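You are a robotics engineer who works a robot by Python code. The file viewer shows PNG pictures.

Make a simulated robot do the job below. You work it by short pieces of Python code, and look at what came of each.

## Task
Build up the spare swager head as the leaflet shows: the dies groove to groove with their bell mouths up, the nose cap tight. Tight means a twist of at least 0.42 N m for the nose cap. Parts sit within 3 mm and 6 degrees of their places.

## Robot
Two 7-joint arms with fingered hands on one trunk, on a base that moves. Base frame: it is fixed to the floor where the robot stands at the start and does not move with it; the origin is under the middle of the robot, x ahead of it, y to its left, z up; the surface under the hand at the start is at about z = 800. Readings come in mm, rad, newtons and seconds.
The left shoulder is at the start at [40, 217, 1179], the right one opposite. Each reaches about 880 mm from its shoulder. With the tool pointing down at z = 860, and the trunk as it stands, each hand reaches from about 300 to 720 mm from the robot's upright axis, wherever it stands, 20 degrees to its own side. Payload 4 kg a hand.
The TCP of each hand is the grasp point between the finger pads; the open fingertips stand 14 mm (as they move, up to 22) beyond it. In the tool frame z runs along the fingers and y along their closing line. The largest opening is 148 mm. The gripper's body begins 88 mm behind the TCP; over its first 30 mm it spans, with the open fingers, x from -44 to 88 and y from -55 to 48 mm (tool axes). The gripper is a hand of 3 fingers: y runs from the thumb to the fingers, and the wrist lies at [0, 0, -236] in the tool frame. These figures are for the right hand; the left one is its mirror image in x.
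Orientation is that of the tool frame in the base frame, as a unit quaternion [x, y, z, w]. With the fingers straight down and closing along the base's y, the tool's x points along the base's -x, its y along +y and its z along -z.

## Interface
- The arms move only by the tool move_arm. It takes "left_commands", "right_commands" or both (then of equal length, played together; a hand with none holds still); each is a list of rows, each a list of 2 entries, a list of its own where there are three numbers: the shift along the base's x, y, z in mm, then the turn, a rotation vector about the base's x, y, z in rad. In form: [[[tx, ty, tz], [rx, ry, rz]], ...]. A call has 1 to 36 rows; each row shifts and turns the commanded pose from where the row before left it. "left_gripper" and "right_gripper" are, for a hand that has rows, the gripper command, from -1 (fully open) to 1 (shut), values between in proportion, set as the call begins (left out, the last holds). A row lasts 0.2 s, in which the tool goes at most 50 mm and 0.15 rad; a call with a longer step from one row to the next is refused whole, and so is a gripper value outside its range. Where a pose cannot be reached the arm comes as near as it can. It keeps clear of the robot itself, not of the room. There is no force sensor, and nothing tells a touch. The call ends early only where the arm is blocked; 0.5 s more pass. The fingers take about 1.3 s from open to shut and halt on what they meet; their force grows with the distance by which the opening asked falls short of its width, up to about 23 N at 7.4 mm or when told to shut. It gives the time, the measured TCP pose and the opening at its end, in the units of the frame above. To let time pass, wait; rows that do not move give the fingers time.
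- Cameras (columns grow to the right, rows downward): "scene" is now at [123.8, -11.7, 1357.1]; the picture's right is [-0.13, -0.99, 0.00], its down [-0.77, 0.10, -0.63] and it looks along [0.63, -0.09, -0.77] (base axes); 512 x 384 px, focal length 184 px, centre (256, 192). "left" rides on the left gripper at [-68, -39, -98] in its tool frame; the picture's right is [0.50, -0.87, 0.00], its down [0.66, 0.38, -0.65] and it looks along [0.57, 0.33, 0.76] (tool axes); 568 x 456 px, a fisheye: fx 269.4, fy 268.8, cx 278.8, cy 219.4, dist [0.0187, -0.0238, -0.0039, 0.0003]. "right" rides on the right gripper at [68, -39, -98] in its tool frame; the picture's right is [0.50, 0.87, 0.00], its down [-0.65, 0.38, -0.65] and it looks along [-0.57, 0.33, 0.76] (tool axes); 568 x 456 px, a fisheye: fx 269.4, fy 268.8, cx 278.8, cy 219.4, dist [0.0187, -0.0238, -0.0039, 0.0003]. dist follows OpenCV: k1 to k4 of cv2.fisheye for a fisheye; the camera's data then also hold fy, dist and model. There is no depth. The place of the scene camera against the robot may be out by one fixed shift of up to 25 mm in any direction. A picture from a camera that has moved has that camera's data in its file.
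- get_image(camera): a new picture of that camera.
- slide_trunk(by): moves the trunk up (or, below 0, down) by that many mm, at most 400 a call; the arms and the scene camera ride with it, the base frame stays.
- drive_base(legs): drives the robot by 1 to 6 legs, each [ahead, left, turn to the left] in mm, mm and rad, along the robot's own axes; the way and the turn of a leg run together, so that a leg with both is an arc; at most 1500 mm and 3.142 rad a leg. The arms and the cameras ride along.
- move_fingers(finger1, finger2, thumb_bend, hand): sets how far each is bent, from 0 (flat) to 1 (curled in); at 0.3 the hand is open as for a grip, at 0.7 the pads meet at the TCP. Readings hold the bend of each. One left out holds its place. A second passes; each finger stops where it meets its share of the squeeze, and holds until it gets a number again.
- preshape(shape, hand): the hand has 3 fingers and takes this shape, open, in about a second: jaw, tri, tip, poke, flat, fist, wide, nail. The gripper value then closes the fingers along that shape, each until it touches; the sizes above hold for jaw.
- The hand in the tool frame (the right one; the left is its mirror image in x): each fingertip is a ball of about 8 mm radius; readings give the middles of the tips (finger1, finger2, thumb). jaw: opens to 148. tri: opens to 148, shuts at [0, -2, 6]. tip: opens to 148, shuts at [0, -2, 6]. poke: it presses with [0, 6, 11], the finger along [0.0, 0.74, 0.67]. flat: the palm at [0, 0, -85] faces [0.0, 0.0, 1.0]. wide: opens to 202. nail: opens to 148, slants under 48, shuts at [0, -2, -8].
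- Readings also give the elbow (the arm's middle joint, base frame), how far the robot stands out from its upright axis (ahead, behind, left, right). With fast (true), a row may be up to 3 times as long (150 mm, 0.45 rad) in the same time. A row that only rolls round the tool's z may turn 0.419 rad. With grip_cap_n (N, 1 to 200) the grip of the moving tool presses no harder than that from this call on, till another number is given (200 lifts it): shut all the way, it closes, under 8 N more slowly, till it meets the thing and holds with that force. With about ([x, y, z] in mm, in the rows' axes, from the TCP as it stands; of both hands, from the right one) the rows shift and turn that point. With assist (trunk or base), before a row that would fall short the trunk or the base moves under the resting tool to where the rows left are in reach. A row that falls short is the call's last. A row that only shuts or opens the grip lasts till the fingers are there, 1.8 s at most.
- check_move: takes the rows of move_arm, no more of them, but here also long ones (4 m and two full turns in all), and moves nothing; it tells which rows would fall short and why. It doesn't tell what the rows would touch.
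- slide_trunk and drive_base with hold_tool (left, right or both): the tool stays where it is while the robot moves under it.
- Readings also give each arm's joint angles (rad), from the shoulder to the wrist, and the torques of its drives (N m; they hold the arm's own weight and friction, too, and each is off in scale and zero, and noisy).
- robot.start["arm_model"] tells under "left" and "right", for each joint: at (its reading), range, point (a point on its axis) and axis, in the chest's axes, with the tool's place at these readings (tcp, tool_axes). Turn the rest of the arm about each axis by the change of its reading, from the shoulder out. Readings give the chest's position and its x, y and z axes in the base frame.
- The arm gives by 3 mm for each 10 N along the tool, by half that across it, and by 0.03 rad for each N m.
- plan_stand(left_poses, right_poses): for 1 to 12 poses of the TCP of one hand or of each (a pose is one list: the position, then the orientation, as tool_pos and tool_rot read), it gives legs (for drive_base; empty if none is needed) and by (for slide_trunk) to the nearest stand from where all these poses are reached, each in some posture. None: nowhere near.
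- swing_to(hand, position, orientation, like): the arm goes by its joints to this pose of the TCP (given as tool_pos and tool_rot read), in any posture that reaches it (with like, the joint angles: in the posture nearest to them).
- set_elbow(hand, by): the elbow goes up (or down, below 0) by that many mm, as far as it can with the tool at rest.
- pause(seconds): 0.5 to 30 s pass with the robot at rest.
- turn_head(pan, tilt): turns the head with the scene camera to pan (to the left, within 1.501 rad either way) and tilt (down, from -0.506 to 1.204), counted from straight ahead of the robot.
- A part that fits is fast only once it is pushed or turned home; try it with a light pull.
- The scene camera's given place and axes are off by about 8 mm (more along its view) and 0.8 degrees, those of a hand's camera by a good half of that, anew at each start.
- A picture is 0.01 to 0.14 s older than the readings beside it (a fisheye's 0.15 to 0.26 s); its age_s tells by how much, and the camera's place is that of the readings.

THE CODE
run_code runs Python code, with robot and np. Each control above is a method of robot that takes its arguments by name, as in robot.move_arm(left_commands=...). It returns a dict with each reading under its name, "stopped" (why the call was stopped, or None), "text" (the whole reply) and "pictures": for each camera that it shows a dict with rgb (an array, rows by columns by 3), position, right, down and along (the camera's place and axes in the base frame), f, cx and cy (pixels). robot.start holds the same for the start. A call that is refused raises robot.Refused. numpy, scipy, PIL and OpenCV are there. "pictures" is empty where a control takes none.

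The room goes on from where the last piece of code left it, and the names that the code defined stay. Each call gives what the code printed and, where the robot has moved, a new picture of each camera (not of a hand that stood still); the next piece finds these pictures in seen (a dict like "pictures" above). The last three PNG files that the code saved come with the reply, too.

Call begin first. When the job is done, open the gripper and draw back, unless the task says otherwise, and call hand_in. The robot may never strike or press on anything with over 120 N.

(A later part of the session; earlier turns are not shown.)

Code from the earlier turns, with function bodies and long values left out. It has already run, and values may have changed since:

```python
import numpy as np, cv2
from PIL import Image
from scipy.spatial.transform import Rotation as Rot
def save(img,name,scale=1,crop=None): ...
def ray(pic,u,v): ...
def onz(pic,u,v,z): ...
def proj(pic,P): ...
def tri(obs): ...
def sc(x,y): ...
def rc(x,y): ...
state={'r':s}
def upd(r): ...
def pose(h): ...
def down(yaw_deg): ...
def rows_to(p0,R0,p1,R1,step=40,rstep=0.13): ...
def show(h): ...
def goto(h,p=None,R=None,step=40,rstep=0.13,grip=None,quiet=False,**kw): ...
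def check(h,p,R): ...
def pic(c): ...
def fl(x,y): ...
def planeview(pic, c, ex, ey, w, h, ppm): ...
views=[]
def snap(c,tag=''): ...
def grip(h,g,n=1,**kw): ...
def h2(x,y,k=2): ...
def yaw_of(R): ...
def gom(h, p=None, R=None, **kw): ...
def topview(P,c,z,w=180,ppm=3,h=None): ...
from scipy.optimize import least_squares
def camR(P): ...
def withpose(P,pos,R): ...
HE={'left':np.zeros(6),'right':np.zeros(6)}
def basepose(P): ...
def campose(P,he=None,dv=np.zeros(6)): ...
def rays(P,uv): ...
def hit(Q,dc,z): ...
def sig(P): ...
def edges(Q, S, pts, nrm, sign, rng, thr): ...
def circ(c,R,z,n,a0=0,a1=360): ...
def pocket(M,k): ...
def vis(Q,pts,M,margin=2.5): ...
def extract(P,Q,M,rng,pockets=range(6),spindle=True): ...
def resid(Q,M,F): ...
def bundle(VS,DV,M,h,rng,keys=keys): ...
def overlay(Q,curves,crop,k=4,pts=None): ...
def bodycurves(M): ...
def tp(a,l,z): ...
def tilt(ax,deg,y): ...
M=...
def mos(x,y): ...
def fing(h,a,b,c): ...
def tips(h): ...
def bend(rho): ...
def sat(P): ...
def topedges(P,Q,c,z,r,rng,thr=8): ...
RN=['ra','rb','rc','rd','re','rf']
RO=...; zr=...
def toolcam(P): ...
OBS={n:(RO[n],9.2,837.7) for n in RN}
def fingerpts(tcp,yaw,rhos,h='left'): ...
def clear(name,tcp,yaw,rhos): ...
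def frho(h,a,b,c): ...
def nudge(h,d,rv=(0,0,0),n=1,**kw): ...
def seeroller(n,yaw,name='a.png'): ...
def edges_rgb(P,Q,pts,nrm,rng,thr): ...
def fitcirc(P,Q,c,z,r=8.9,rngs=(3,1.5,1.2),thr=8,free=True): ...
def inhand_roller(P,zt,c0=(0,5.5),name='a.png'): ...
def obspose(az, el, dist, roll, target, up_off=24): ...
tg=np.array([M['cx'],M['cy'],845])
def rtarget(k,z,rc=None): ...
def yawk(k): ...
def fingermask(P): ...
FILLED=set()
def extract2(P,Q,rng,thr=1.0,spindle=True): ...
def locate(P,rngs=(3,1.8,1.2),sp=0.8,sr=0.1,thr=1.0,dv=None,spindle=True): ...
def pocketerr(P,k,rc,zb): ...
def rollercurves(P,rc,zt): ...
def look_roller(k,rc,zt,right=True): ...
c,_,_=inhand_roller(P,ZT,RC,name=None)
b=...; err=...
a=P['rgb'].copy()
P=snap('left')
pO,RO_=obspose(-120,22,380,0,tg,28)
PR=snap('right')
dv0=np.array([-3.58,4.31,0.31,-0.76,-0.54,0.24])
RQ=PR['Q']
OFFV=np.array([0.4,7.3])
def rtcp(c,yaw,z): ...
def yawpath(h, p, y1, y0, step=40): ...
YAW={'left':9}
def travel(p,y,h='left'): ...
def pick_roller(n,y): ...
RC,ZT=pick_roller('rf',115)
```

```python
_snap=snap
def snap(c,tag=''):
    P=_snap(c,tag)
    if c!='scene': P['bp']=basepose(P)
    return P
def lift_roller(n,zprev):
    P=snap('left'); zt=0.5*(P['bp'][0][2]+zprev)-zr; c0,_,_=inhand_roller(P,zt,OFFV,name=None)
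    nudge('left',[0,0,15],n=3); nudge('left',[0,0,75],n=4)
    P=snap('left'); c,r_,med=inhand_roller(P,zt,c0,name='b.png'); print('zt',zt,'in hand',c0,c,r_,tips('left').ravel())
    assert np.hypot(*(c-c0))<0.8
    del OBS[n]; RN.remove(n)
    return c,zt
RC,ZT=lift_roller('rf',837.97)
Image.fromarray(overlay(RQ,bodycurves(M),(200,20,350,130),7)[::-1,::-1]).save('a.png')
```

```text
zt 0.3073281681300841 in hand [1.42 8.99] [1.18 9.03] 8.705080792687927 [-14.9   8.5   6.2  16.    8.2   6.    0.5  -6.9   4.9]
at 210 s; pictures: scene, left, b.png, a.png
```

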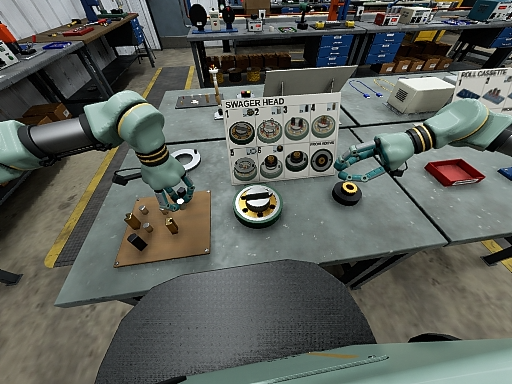

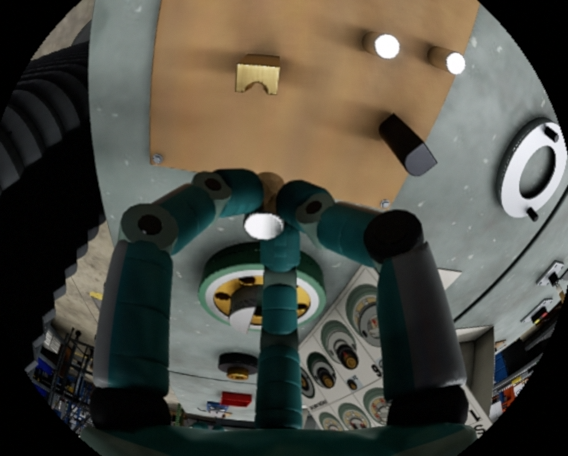

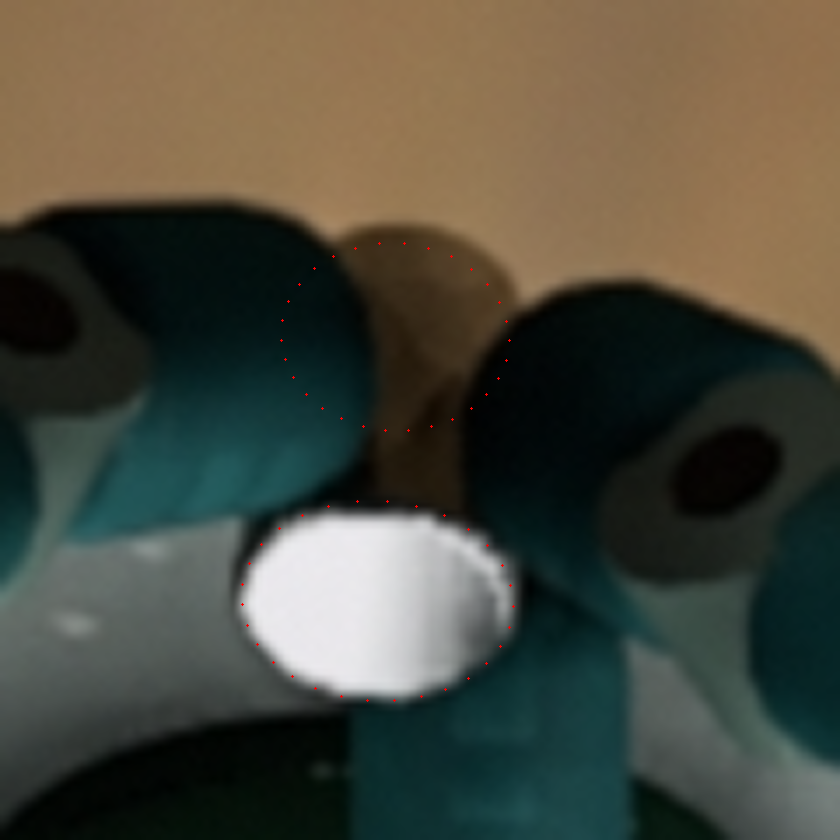

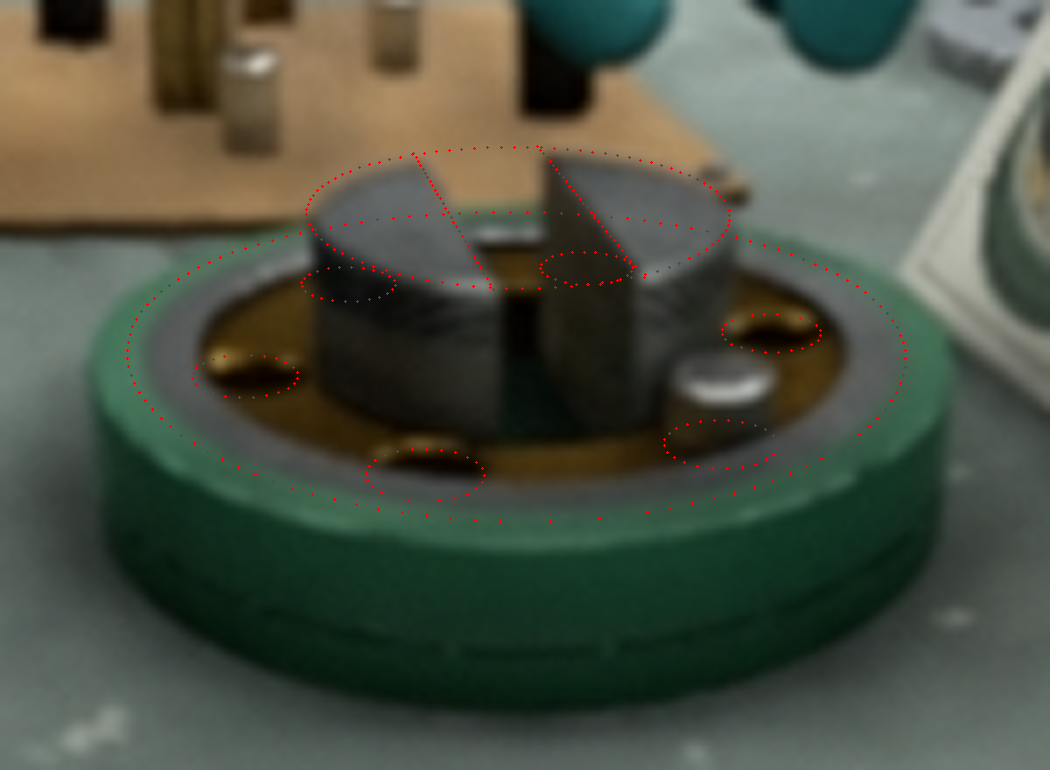

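```python
def axisrot(ax):
    ax=ax/np.linalg.norm(ax); v=np.cross([0,0,1.],ax); return Rot.from_rotvec(v/max(np.linalg.norm(v),1e-9)*np.arcsin(min(1,np.linalg.norm(v))))
def roller_ends(x,zt):
    t=np.array([x[0],x[1],zt]); b=np.array([x[2],x[3],zt+31]); return t,b,axisrot(b-t)
def fit_held(P,zt,c0,name='b.png'):
    Qt=toolcam(P); x=np.array([*c0,*c0],float)
    for rt,rb in ((2.5,3.5),(1.2,1.8),(1.0,1.2)):
        t,b,A=roller_ends(x,zt)
        p,n=circ((0,0),8.9,0,48); Ut,_=edges_rgb(P,Qt,t+A.apply(p),A.apply(n),rt,8)
        p,n=circ((0,0),9,0,30,210-28,210+62); Ub,_=edges_rgb(P,Qt,b+A.apply(p),A.apply(n),rb,2.5)
        dt,db=rays(P,Ut),rays(P,Ub); Rm=np.array([Qt['right'],Qt['down'],Qt['along']]); o=Qt['position']
        def f(x):
            t,b,A=roller_ends(x,zt); ax=A.apply([0,0,1.]); out=[]
            for c,dc,r in ((t,dt,8.9),(b,db,9.0)):
                d=dc@Rm; X=o+d*(((c-o)@ax)/(d@ax))[:,None]; out.append(np.linalg.norm(X-c,axis=1)-r)
            return np.r_[np.concatenate(out),0.05*(x[2:]-x[:2])]
        so=least_squares(f,x,loss='cauchy',f_scale=0.3); x=so.x
    t,b,A=roller_ends(x,zt); p=circ((0,0),9,0,36)[0]
    if name: Image.fromarray(overlay(Qt,[t+A.apply(p),b+A.apply(p)],(220,150,320,250),7,np.vstack([Ut,Ub]))).save(name)
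    print('held top',t,'bottom',b,'tilt',np.degrees(A.as_rotvec()),len(Ub),np.median(abs(so.fun[len(Ut):-2])).round(2))
    return t,b,A
H=fit_held(views[-1],ZT,RC)
old=[v for v in views if v['cam']=='left' and abs(v['tp'][0]-644)<3 and abs(v['tp'][2]-852.5)<2.5][-1]
_=fit_held(old,-0.4,[0.7,5.9],'a.png')
```

```text
held top [1.34 9.04 0.31] bottom [-0.34  7.28 31.31] tilt [ 3.26 -3.1   0.  ] 30 0.0
held top [ 0.69  5.88 -0.4 ] bottom [ 0.39  5.14 30.6 ] tilt [ 1.36 -0.55  0.  ] 23 0.18
at 210 s; pictures: b.png, a.png
```

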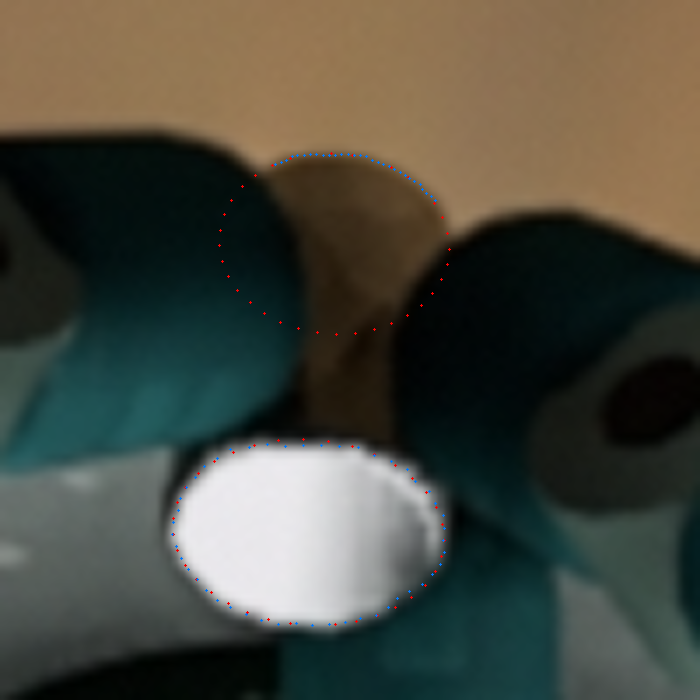

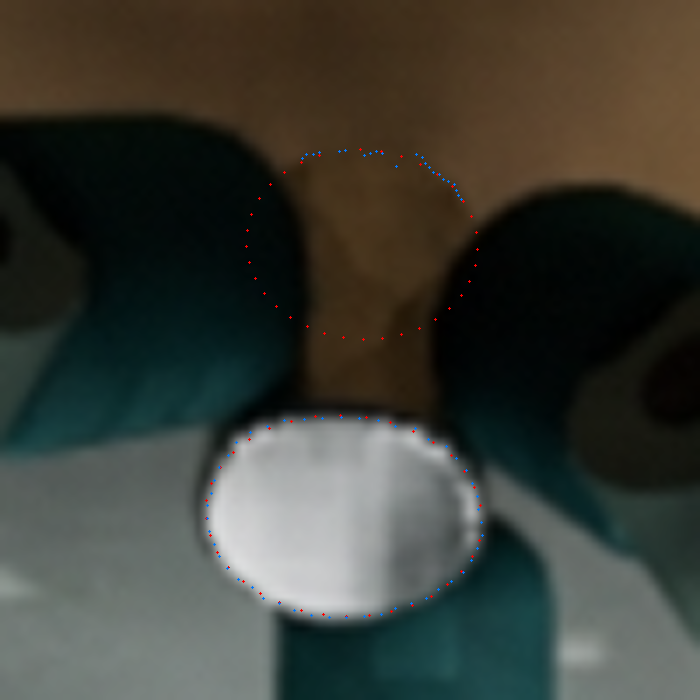

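```python
def hcurves(P,H):
    t,b,A=H; p,R=P['true']; c=circ((0,0),9,0,30)[0]; return [p+R.apply(q+A.apply(c)) for q in (t,b)]
def look2(k,H,save_=True):
    t,bb,A=H
    P=snap('left'); p,R=locate(P); b=p+R.apply(bb); err=pocket(M,k)-b[:2]
    c,r_,med=inhand_roller(P,t[2],t[:2],name=None); slip=c-t[:2]
    print(' foot',b,'to go',err,'slip',slip,'fit',P['fit'],'tilt',np.degrees((R*A).apply([0,0,1])[:2]))
    if save_:
        a=overlay(P['Q'],bodycurves(M)+hcurves(P,H),(215,140,335,260),6)
        PR=snap('right'); RQ['rgb']=PR['rgb']; u,v=proj(RQ,[*pocket(M,k),848]).round().astype(int)
        a=np.hstack([a,overlay(RQ,bodycurves(M)+hcurves(P,H),(u-30,v-30,u+30,v+30),12)[::-1,::-1]])
        Image.fromarray(a).save('a.png')
    return err,b,slip,P
def over_pocket(k,H,dy=0):
    t,bb,A=H; y=yawk(k)+dy
    R=down(y)*A.inv(); tgt=lambda z: np.array([*pocket(M,k),z])-R.apply(bb)
    travel(tgt(897),y); gom('left',tgt(890),R,quiet=True)
    err,b,slip,P=look2(k,H,False); assert np.hypot(*slip)<1 and np.hypot(*err)<6
    nudge('left',[*err,869-b[2]],n=3)
    for z in (852,840):
        err,b,slip,P=look2(k,H,False); assert np.hypot(*slip)<1 and np.hypot(*err)<4
        if np.hypot(*err)>1.2:
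            nudge('left',[*err*0.85,0]); err,b,slip,P=look2(k,H,False)
        nudge('left',[*err*0.85,z-b[2]],n=4)
    for i in range(6):
        err,b,slip,P=look2(k,H,False)
        if np.hypot(*err)<0.45 and b[2]<836.5: break
        nudge('left',[*err*0.75,(835-b[2])*0.8])
    return look2(k,H)
def insert_roller(k,H,err,b):
    nudge('left',[*err*0.7,829.5-b[2]],n=3)
    err,b,slip,P=look2(k,H,False); assert np.hypot(*slip)<1.2,'slip'
    nudge('left',[*err*0.6,824-b[2]],n=3)
    err,b,slip,P=look2(k,H); assert np.hypot(*slip)<1.5,'slip'
def release_roller(k):
    frho('left',22.5,22.5,14)
    robot.pause(seconds=0.5)
    nudge('left',[0,0,25],n=3); nudge('left',[0,0,47],n=2)
    FILLED.add(k); P=snap('left'); locate(P)
    c,n,med=fitcirc(P,P['Q'],pocket(M,k),845.5); print('seated top offset',None if c is None else c-pocket(M,k),fitcirc.r,P['fit'])
    Image.fromarray(overlay(P['Q'],[circ(pocket(M,j),9,845.5,30)[0] for j in FILLED],(110,50,400,280),4)).save('c.png')
err,b,slip,P=over_pocket(0,H)
```

```text
foot [562.7  -84.38 891.13] to go [0.71 0.38] slip [-0.28 -0.12] fit (197, 186) tilt [-0.16 -0.08]
 foot [562.54 -83.42 868.68] to go [ 0.87 -0.59] slip [-0.22 -0.15] fit (170, 159) tilt [-0.23 -0.09]
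 foot [562.25 -84.33 851.41] to go [1.16 0.33] slip [-0.26 -0.12] fit (150, 137) tilt [-0.2  -0.07]
 foot [563.29 -83.72 850.66] to go [ 0.12 -0.28] slip [-0.22 -0.17] fit (140, 129) tilt [-0.18 -0.01]
 foot [563.65 -83.54 840.75] to go [-0.24 -0.47] slip [-0.27 -0.13] fit (155, 132) tilt [-0.15 -0.01]
 foot [564.24 -83.79 835.92] to go [-0.83 -0.21] slip [-0.31  0.07] fit (146, 127) tilt [-0.17 -0.01]
 foot [563.87 -83.7  835.07] to go [-0.46 -0.31] slip [-0.42  0.2 ] fit (152, 131) tilt [-0.21 -0.  ]
 foot [563.11 -84.35 835.  ] to go [0.3  0.34] slip [-0.4   0.14] fit (149, 132) tilt [-0.17  0.02]
 foot [563.23 -83.36 834.33] to go [ 0.18 -0.64] slip [-0.33  0.03] fit (153, 128) tilt [-0.2  0. ]
 foot [562.58 -84.06 835.68] to go [0.83 0.06] slip [-0.24 -0.08] fit (151, 130) tilt [-0.18  0.01]
 foot [563.21 -84.33 834.83] to go [0.21 0.33] slip [-0.35  0.11] fit (145, 129) tilt [-0.18  0.01]
at 226 s; pictures: scene, left, a.png
```

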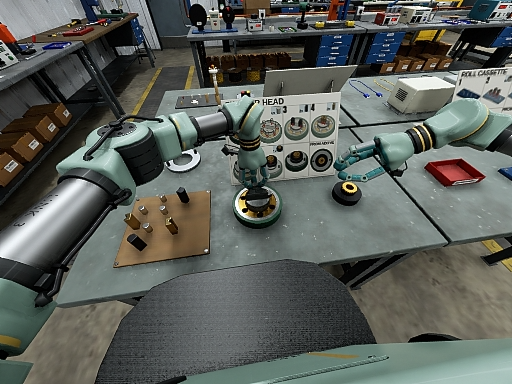

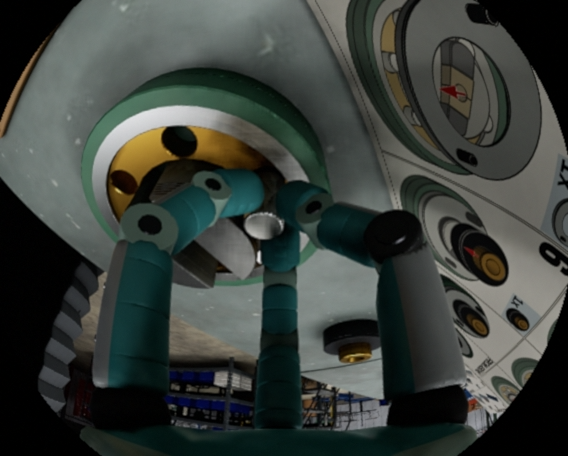

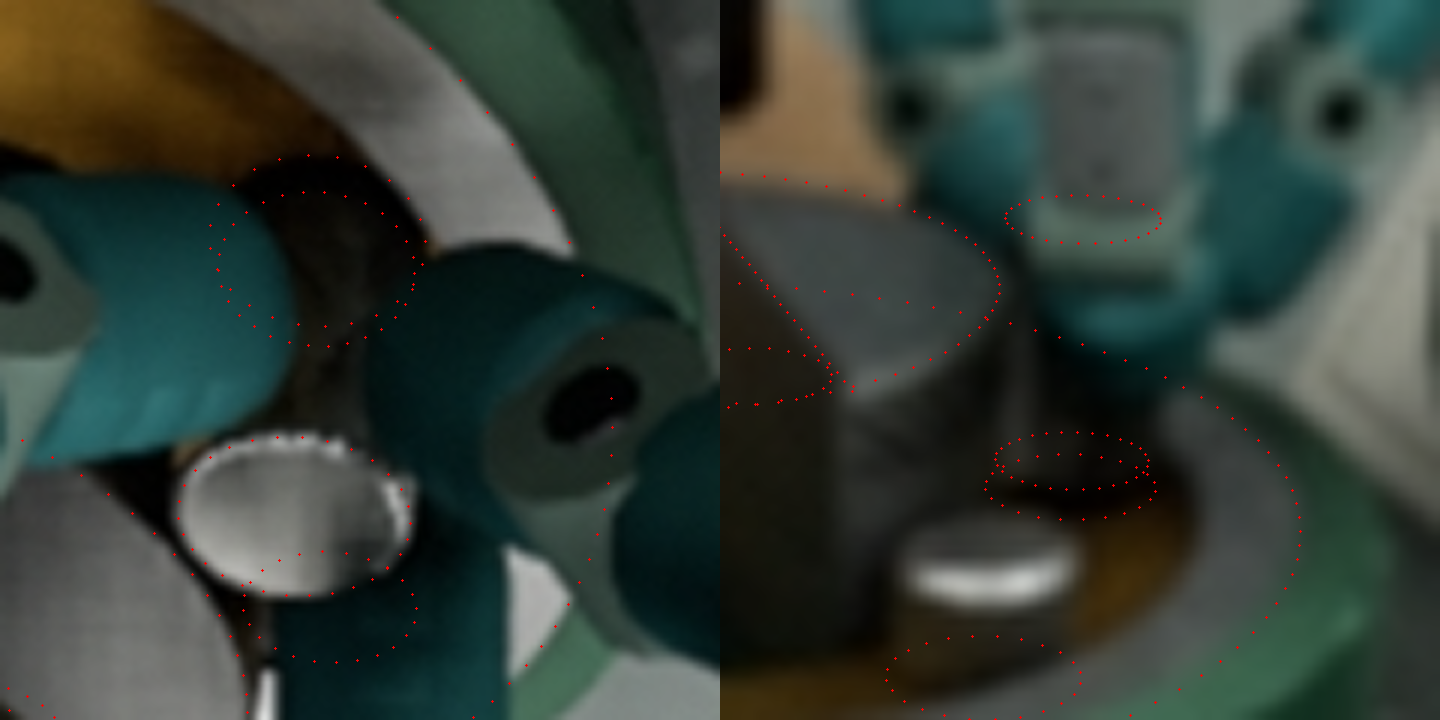

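```python
insert_roller(0,H,err,b)
release_roller(0)
```

```text
foot [563.75 -84.48 830.76] to go [-0.34  0.48] slip [-0.36  0.14] fit (159, 127) tilt [-0.2  -0.02]
 foot [563.33 -84.69 822.94] to go [0.08 0.69] slip [-0.3   0.05] fit (146, 125) tilt [-0.16 -0.02]
seated top offset [0.41 0.15] 9.04966261365546 (183, 173)
at 234 s; pictures: scene, left, a.png, c.png
```

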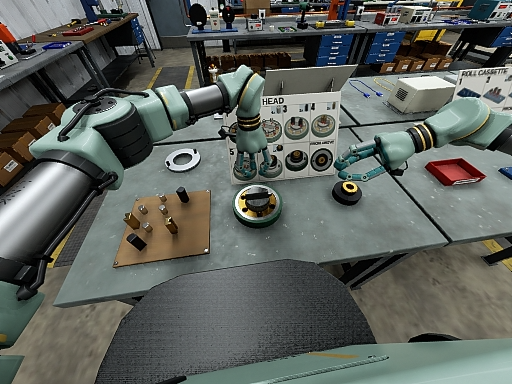

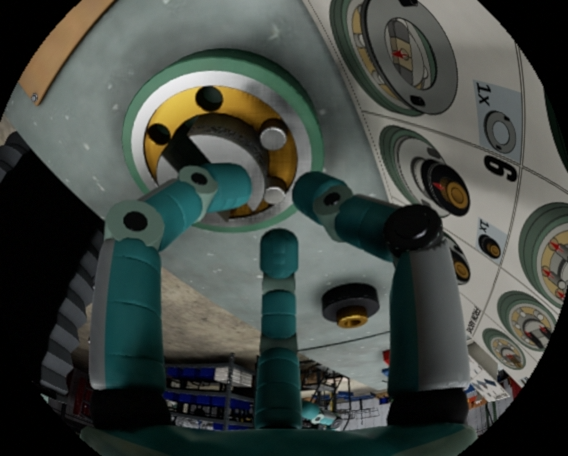

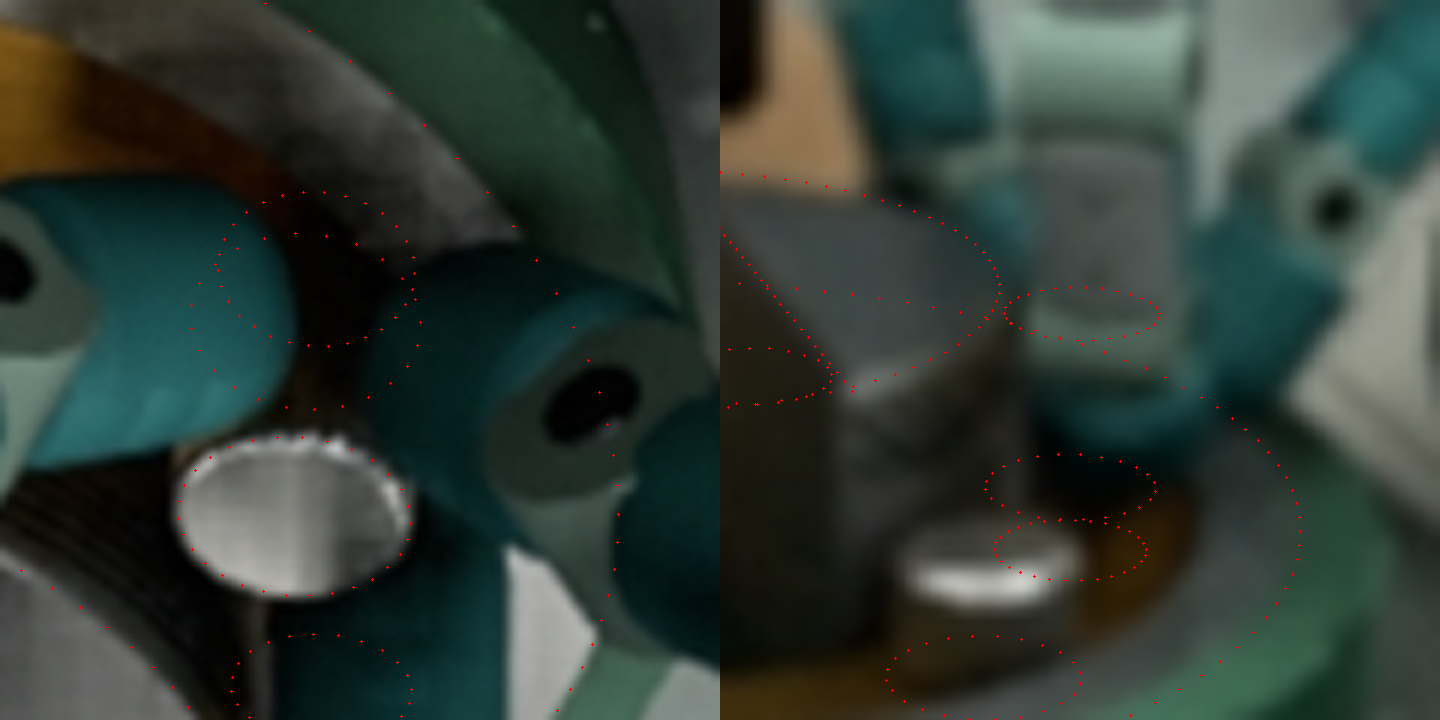

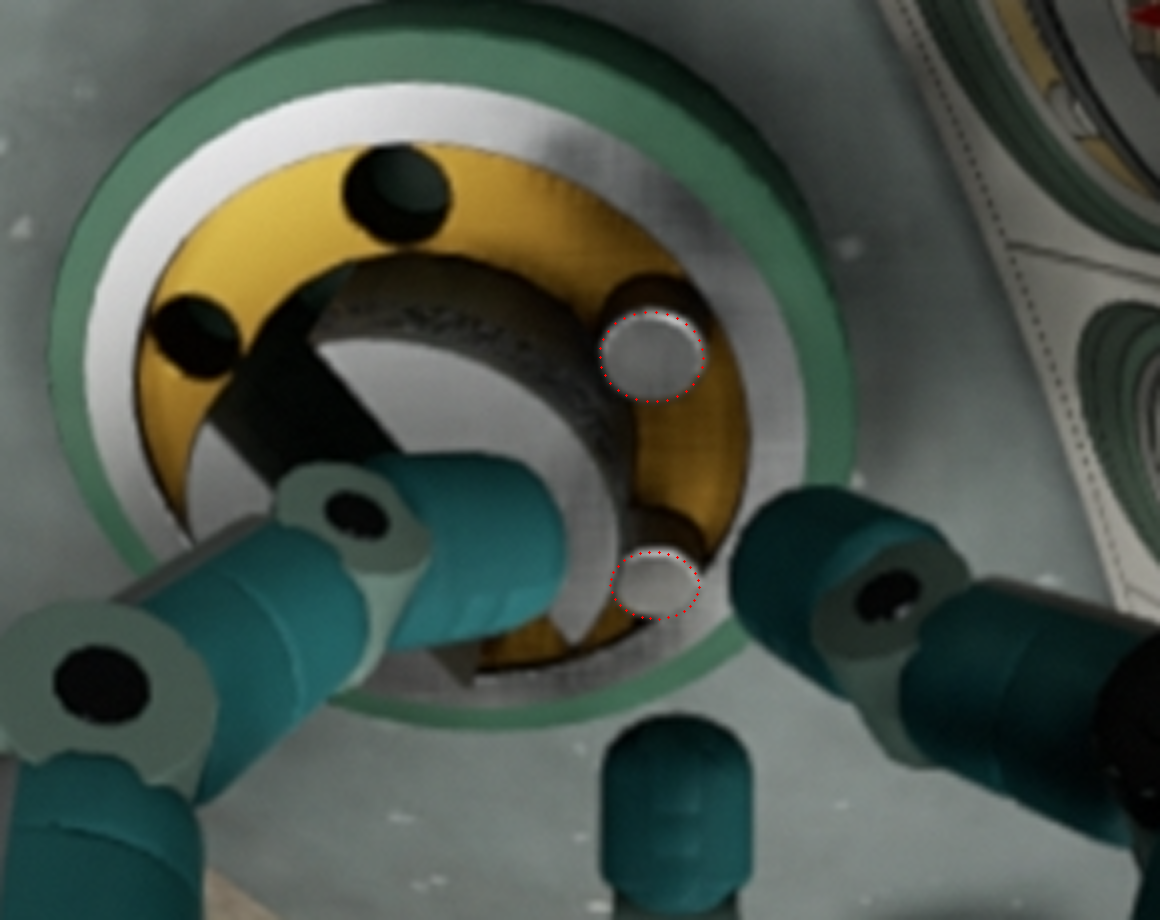

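```python
OFFV=np.array([0.6,6.8])
def pick_roller(n,y):
    assert pose('left')[0][2]>915
    print('clear',clear(n,rtcp(RO[n],y,838),y,(26,26,16)))
    travel(rtcp(RO[n],y,925),y); frho('left',26,26,16)
    gom('left',rtcp(RO[n],y,890),down(y),step=15,quiet=True)
    err,p,P=seeroller(n,y,None); assert np.hypot(*err)<5 and abs(fitcirc.r-9)<0.5
    nudge('left',[*err,858-p[2]],n=3)
    err,p,P=seeroller(n,y,None); assert np.hypot(*err)<4 and abs(fitcirc.r-9)<0.5
    nudge('left',[*err,838-p[2]],n=3)
    for i in range(5):
        err,p,P=seeroller(n,y,None)
        if np.hypot(*err)<0.6 and abs(p[2]-837.8)<1.2: break
        nudge('left',[*err*0.85,(837.8-p[2])*0.6])
    frho('left',20.5,20.5,12); frho('left',17.0,17.0,8.6)
    c,zt=lift_roller(n,p[2])
    return fit_held(views[-1],zt,c)
H=pick_roller('rc',60)
assert np.linalg.norm(H[2].as_rotvec())<0.1
err,b,slip,P=over_pocket(1,H)
```

```text
clear 12.038481921105966
tcp [641.06 223.58 888.42] roller [632.39 226.51] vs survey [ 0.31 -0.82] 48 0.13 to go [-2.48  0.04] rot err [ 0.07 -0.02  0.23]
tcp [638.5  223.83 857.61] roller [631.47 227.16] vs survey [-0.6  -0.16] 48 0.15 to go [-0.84  0.45] rot err [0.07 0.05 0.23]
tcp [637.8  224.04 839.14] roller [630.14 226.34] vs survey [-1.93 -0.98] 45 0.13 to go [-1.47 -0.57] rot err [0.04 0.   0.26]
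tcp [637.07 221.58 838.36] roller [631.33 225.61] vs survey [-0.75 -1.71] 48 0.14 to go [0.44 1.15] rot err [0.04 0.04 0.28]
tcp [637.01 224.   836.97] roller [630.67 226.93] vs survey [-1.41 -0.39] 48 0.15 to go [-0.15  0.05] rot err [ 0.06 -0.01  0.26]
zt -0.6162979270764026 in hand [1.   6.78] [0.95 6.83] 9.0648501406563 [-14.9   8.5   6.4  15.3   8.9   6.3   0.6  -9.9   5.8]
held top [ 0.85  6.7  -0.62] bottom [ 0.22  6.24 30.38] tilt [ 0.86 -1.17  0.  ] 30 0.05
 foot [553.99 -32.78 888.98] to go [-1.49  0.35] slip [ 0.47 -0.07] fit (196, 189) tilt [ 0.09 -0.21]
 foot [552.39 -31.78 868.83] to go [ 0.11 -0.66] slip [ 0.47 -0.14] fit (189, 177) tilt [ 0.07 -0.16]
 foot [552.42 -32.35 851.15] to go [ 0.08 -0.08] slip [ 0.4  -0.09] fit (177, 165) tilt [ 0.13 -0.16]
 foot [552.3  -30.98 840.61] to go [ 0.2  -1.46] slip [ 0.43 -0.08] fit (172, 156) tilt [ 0.12 -0.21]
 foot [553.16 -32.26 835.92] to go [-0.66 -0.17] slip [0.37 0.17] fit (178, 169) tilt [ 0.11 -0.18]
 foot [553.14 -32.34 835.9 ] to go [-0.64 -0.09] slip [0.35 0.28] fit (180, 165) tilt [ 0.09 -0.21]
 foot [552.07 -32.73 835.28] to go [0.43 0.3 ] slip [0.36 0.2 ] fit (172, 157) tilt [ 0.12 -0.25]
 foot [552.36 -32.78 835.64] to go [0.13 0.35] slip [0.36 0.26] fit (174, 160) tilt [ 0.1  -0.25]
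 foot [552.45 -32.8  835.68] to go [0.05 0.37] slip [0.31 0.31] fit (176, 162) tilt [ 0.1  -0.25]
at 265 s; pictures: scene, left, b.png, a.png
```

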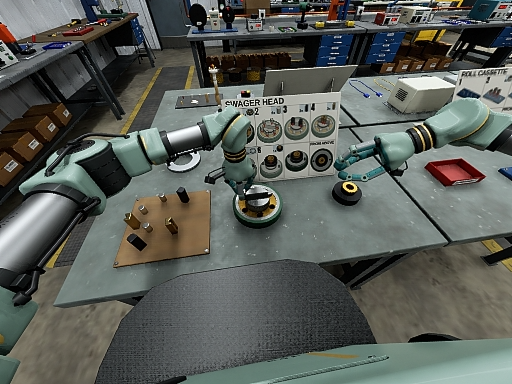

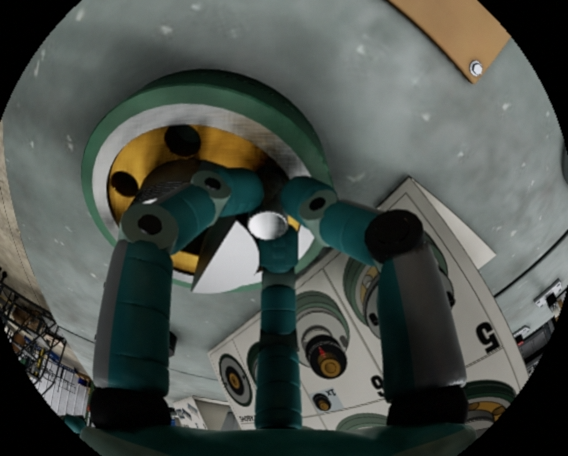

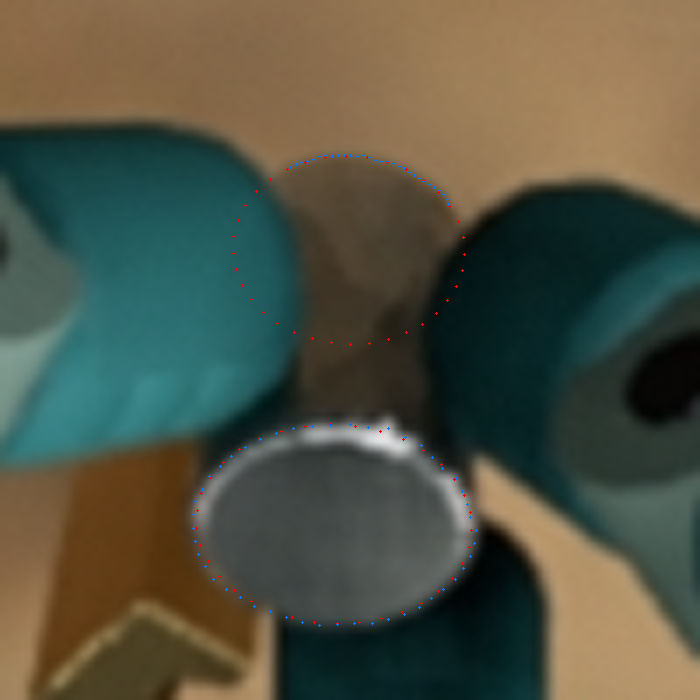

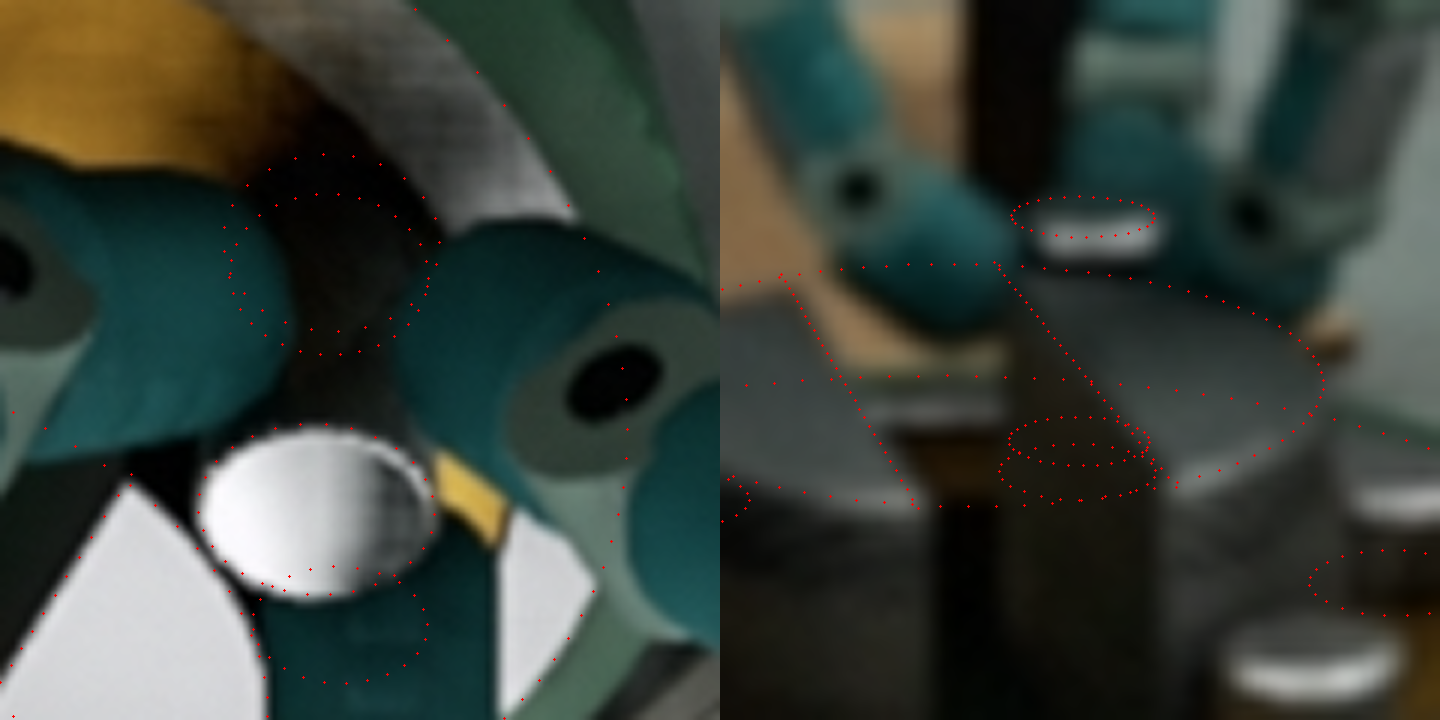

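```python
insert_roller(1,H,err,b)
release_roller(1)
H=pick_roller('ra',60)
assert np.linalg.norm(H[2].as_rotvec())<0.1
err,b,slip,P=over_pocket(2,H)
```

```text
foot [552.46 -33.15 829.  ] to go [0.04 0.72] slip [0.39 0.35] fit (179, 157) tilt [ 0.1  -0.21]
 foot [552.52 -32.9  823.51] to go [-0.03  0.46] slip [0.42 0.14] fit (184, 164) tilt [ 0.12 -0.23]
seated top offset [0.18 1.02] 8.988735467451747 (216, 201)
clear 14.92904682374228
tcp [695.24 220.1  889.51] roller [688.82 220.67] vs survey [-0.62 -1.58] 48 0.15 to go [-0.23 -2.31] rot err [ 0.01  0.02 -0.15]
tcp [697.21 217.47 859.12] roller [688.33 220.96] vs survey [-1.11 -1.29] 46 0.15 to go [-2.7   0.62] rot err [ 0.02  0.05 -0.17]
tcp [694.98 218.8  837.82] roller [689.27 220.97] vs survey [-0.17 -1.28] 47 0.16 to go [ 0.48 -0.71] rot err [ 0.06  0.15 -0.15]
tcp [693.14 217.7  837.33] roller [687.5  220.97] vs survey [-1.94 -1.28] 46 0.15 to go [0.55 0.39] rot err [ 0.01  0.14 -0.16]
tcp [695.45 217.4  836.39] roller [689.09 221.23] vs survey [-0.35 -1.02] 45 0.13 to go [-0.18  0.95] rot err [ 0.03  0.17 -0.19]
tcp [693.99 217.21 836.85] roller [688.07 220.64] vs survey [-1.37 -1.61] 47 0.15 to go [0.27 0.54] rot err [-0.01  0.16 -0.11]
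tcp [694.58 218.64 836.96] roller [688.45 221.27] vs survey [-0.98 -0.98] 48 0.17 to go [ 0.07 -0.25] rot err [-0.02  0.09 -0.17]
zt -0.7869212050520673 in hand [0.67 6.58] [0.35 6.61] 9.196422383946924 [-14.5   9.2   7.   14.2   8.5   6.1  -0.2  -9.4   6.1]
held top [ 0.28  6.37 -0.79] bottom [ 0.65  5.88 30.21] tilt [ 0.91  0.68 -0.  ] 30 0.01
 foot [502.72 -15.89 888.27] to go [-0.35 -0.21] slip [-0.45  0.4 ] fit (197, 182) tilt [-0.12 -0.04]
 foot [501.3  -15.1  868.36] to go [ 1.07 -1.  ] slip [-0.32  0.65] fit (189, 174) tilt [-0.08 -0.03]
 foot [502.11 -16.31 868.82] to go [0.26 0.21] slip [-0.32  0.66] fit (186, 172) tilt [-0.08 -0.07]
 foot [503.3  -16.77 852.51] to go [-0.92  0.67] slip [-0.14  0.16] fit (176, 163) tilt [-0.07 -0.03]
 foot [502.57 -15.73 840.02] to go [-0.19 -0.37] slip [-0.16  0.03] fit (180, 169) tilt [-0.1  -0.08]
 foot [502.4  -16.51 836.36] to go [-0.02  0.41] slip [-0.18  0.44] fit (176, 158) tilt [-0.1  -0.12]
 foot [502.34 -16.56 836.44] to go [0.03 0.46] slip [-0.03  0.32] fit (174, 162) tilt [-0.1  -0.11]
at 306 s; pictures: scene, left, c.png, b.png, a.png
```

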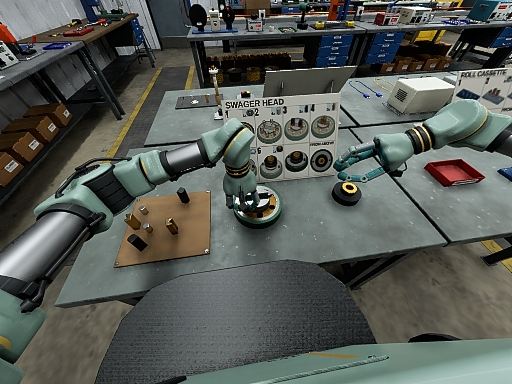

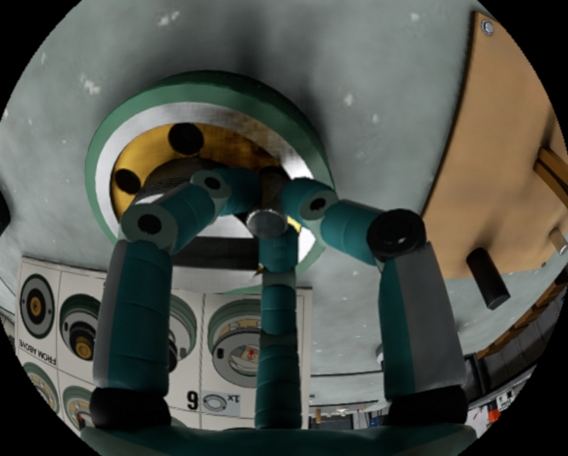

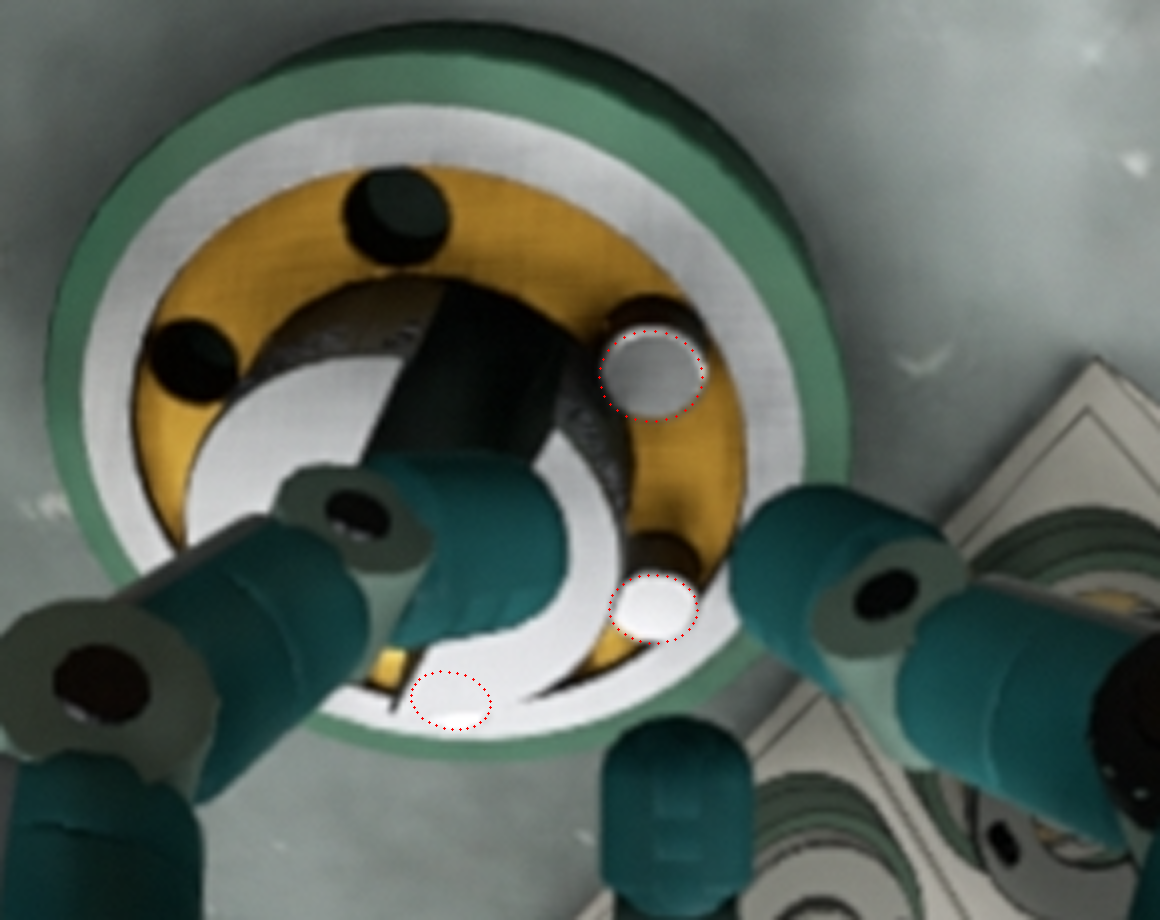

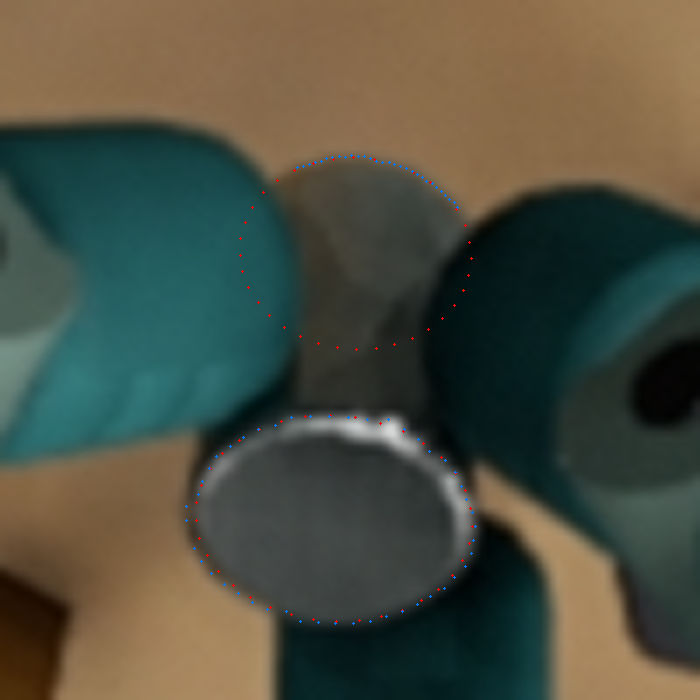

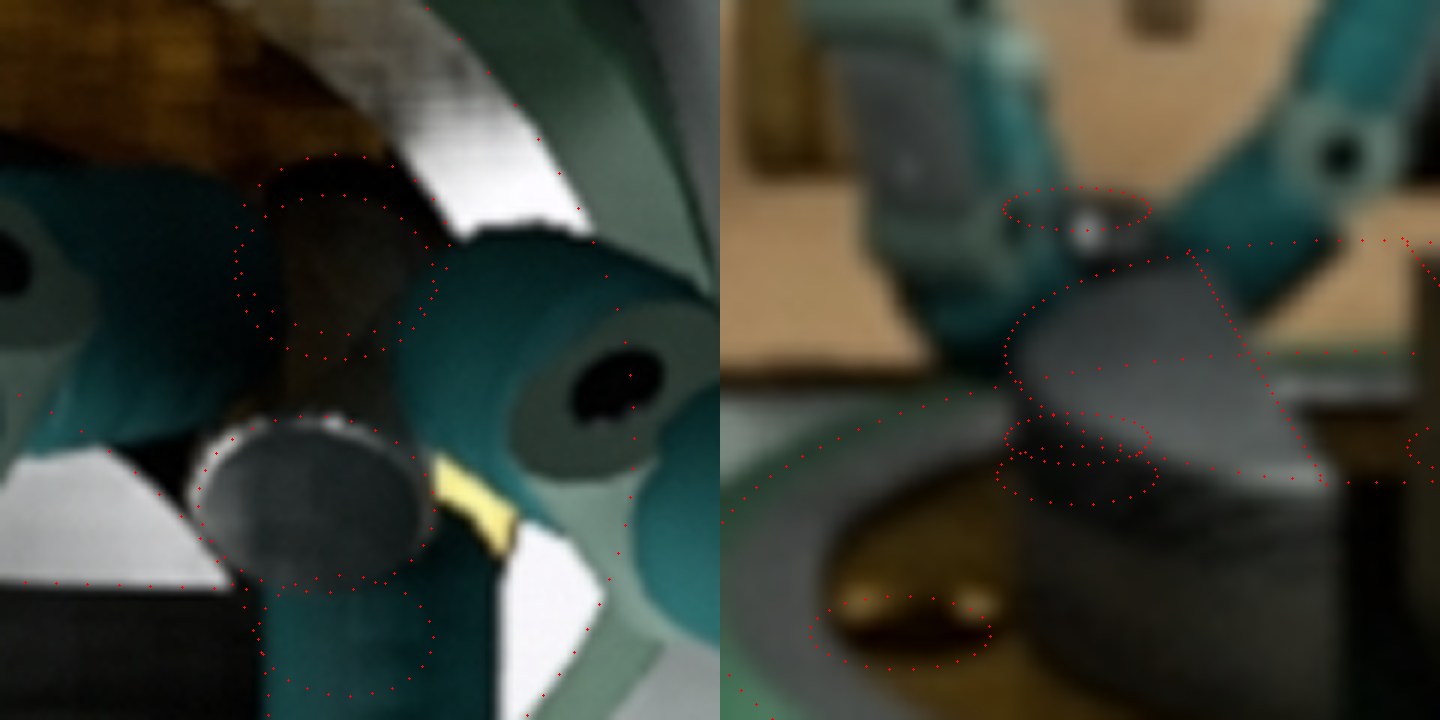

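```python
insert_roller(2,H,err,b)
release_roller(2)
H=pick_roller('rb',50)
assert np.linalg.norm(H[2].as_rotvec())<0.1
err,b,slip,P=over_pocket(4,H)
```

```text
foot [502.38 -16.06 828.41] to go [-0.01 -0.04] slip [-0.15  0.16] fit (168, 159) tilt [-0.09 -0.06]
 foot [502.8  -16.02 825.09] to go [-0.42 -0.08] slip [-0.12  0.17] fit (170, 155) tilt [-0.06 -0.08]
seated top offset [-0.57 -0.32] 8.672450270694124 (211, 199)
clear 23.436428822068464
tcp [667.75 287.91 891.51] roller [663.44 288.31] vs survey [-0.56 -0.72] 48 0.15 to go [ 1.28 -3.5 ] rot err [-0.16  0.04 -0.08]
tcp [669.93 283.01 855.63] roller [663.23 287.2 ] vs survey [-0.77 -1.83] 48 0.14 to go [-1.11  0.28] rot err [-0.17  0.06 -0.09]
tcp [668.03 284.66 838.41] roller [662.95 288.27] vs survey [-1.05 -0.77] 48 0.13 to go [ 0.51 -0.3 ] rot err [-0.16  0.04 -0.16]
zt 0.7470879019131189 in hand [1.74 7.14] [1.23 7.47] 9.464671100003239 [-14.9  10.    5.4  15.3   8.6   7.7   0.5  -8.9   6.1]
held top [2.   8.15 0.75] bottom [-0.24  7.58 31.75] tilt [ 1.05 -4.13  0.  ] 30 0.02
 foot [ 473.64 -103.64  889.83] to go [0.45 0.73] slip [-0.32 -1.01] fit (140, 130) tilt [-0.12  0.41]
Traceback (most recent call last):
  File "code46", line 6, in <module>
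    err,b,slip,P=over_pocket(4,H)
                 ~~~~~~~~~~~^^^^^
  File "code42", line 19, in over_pocket
    err,b,slip,P=look2(k,H,False); assert np.hypot(*slip)<1 and np.hypot(*err)<6
                                          ^^^^^^^^^^^^^^^^^^^^^^^^^^^^^^^^^^^^^^
AssertionError
at 335 s; pictures: scene, left, a.png, c.png, b.png
```

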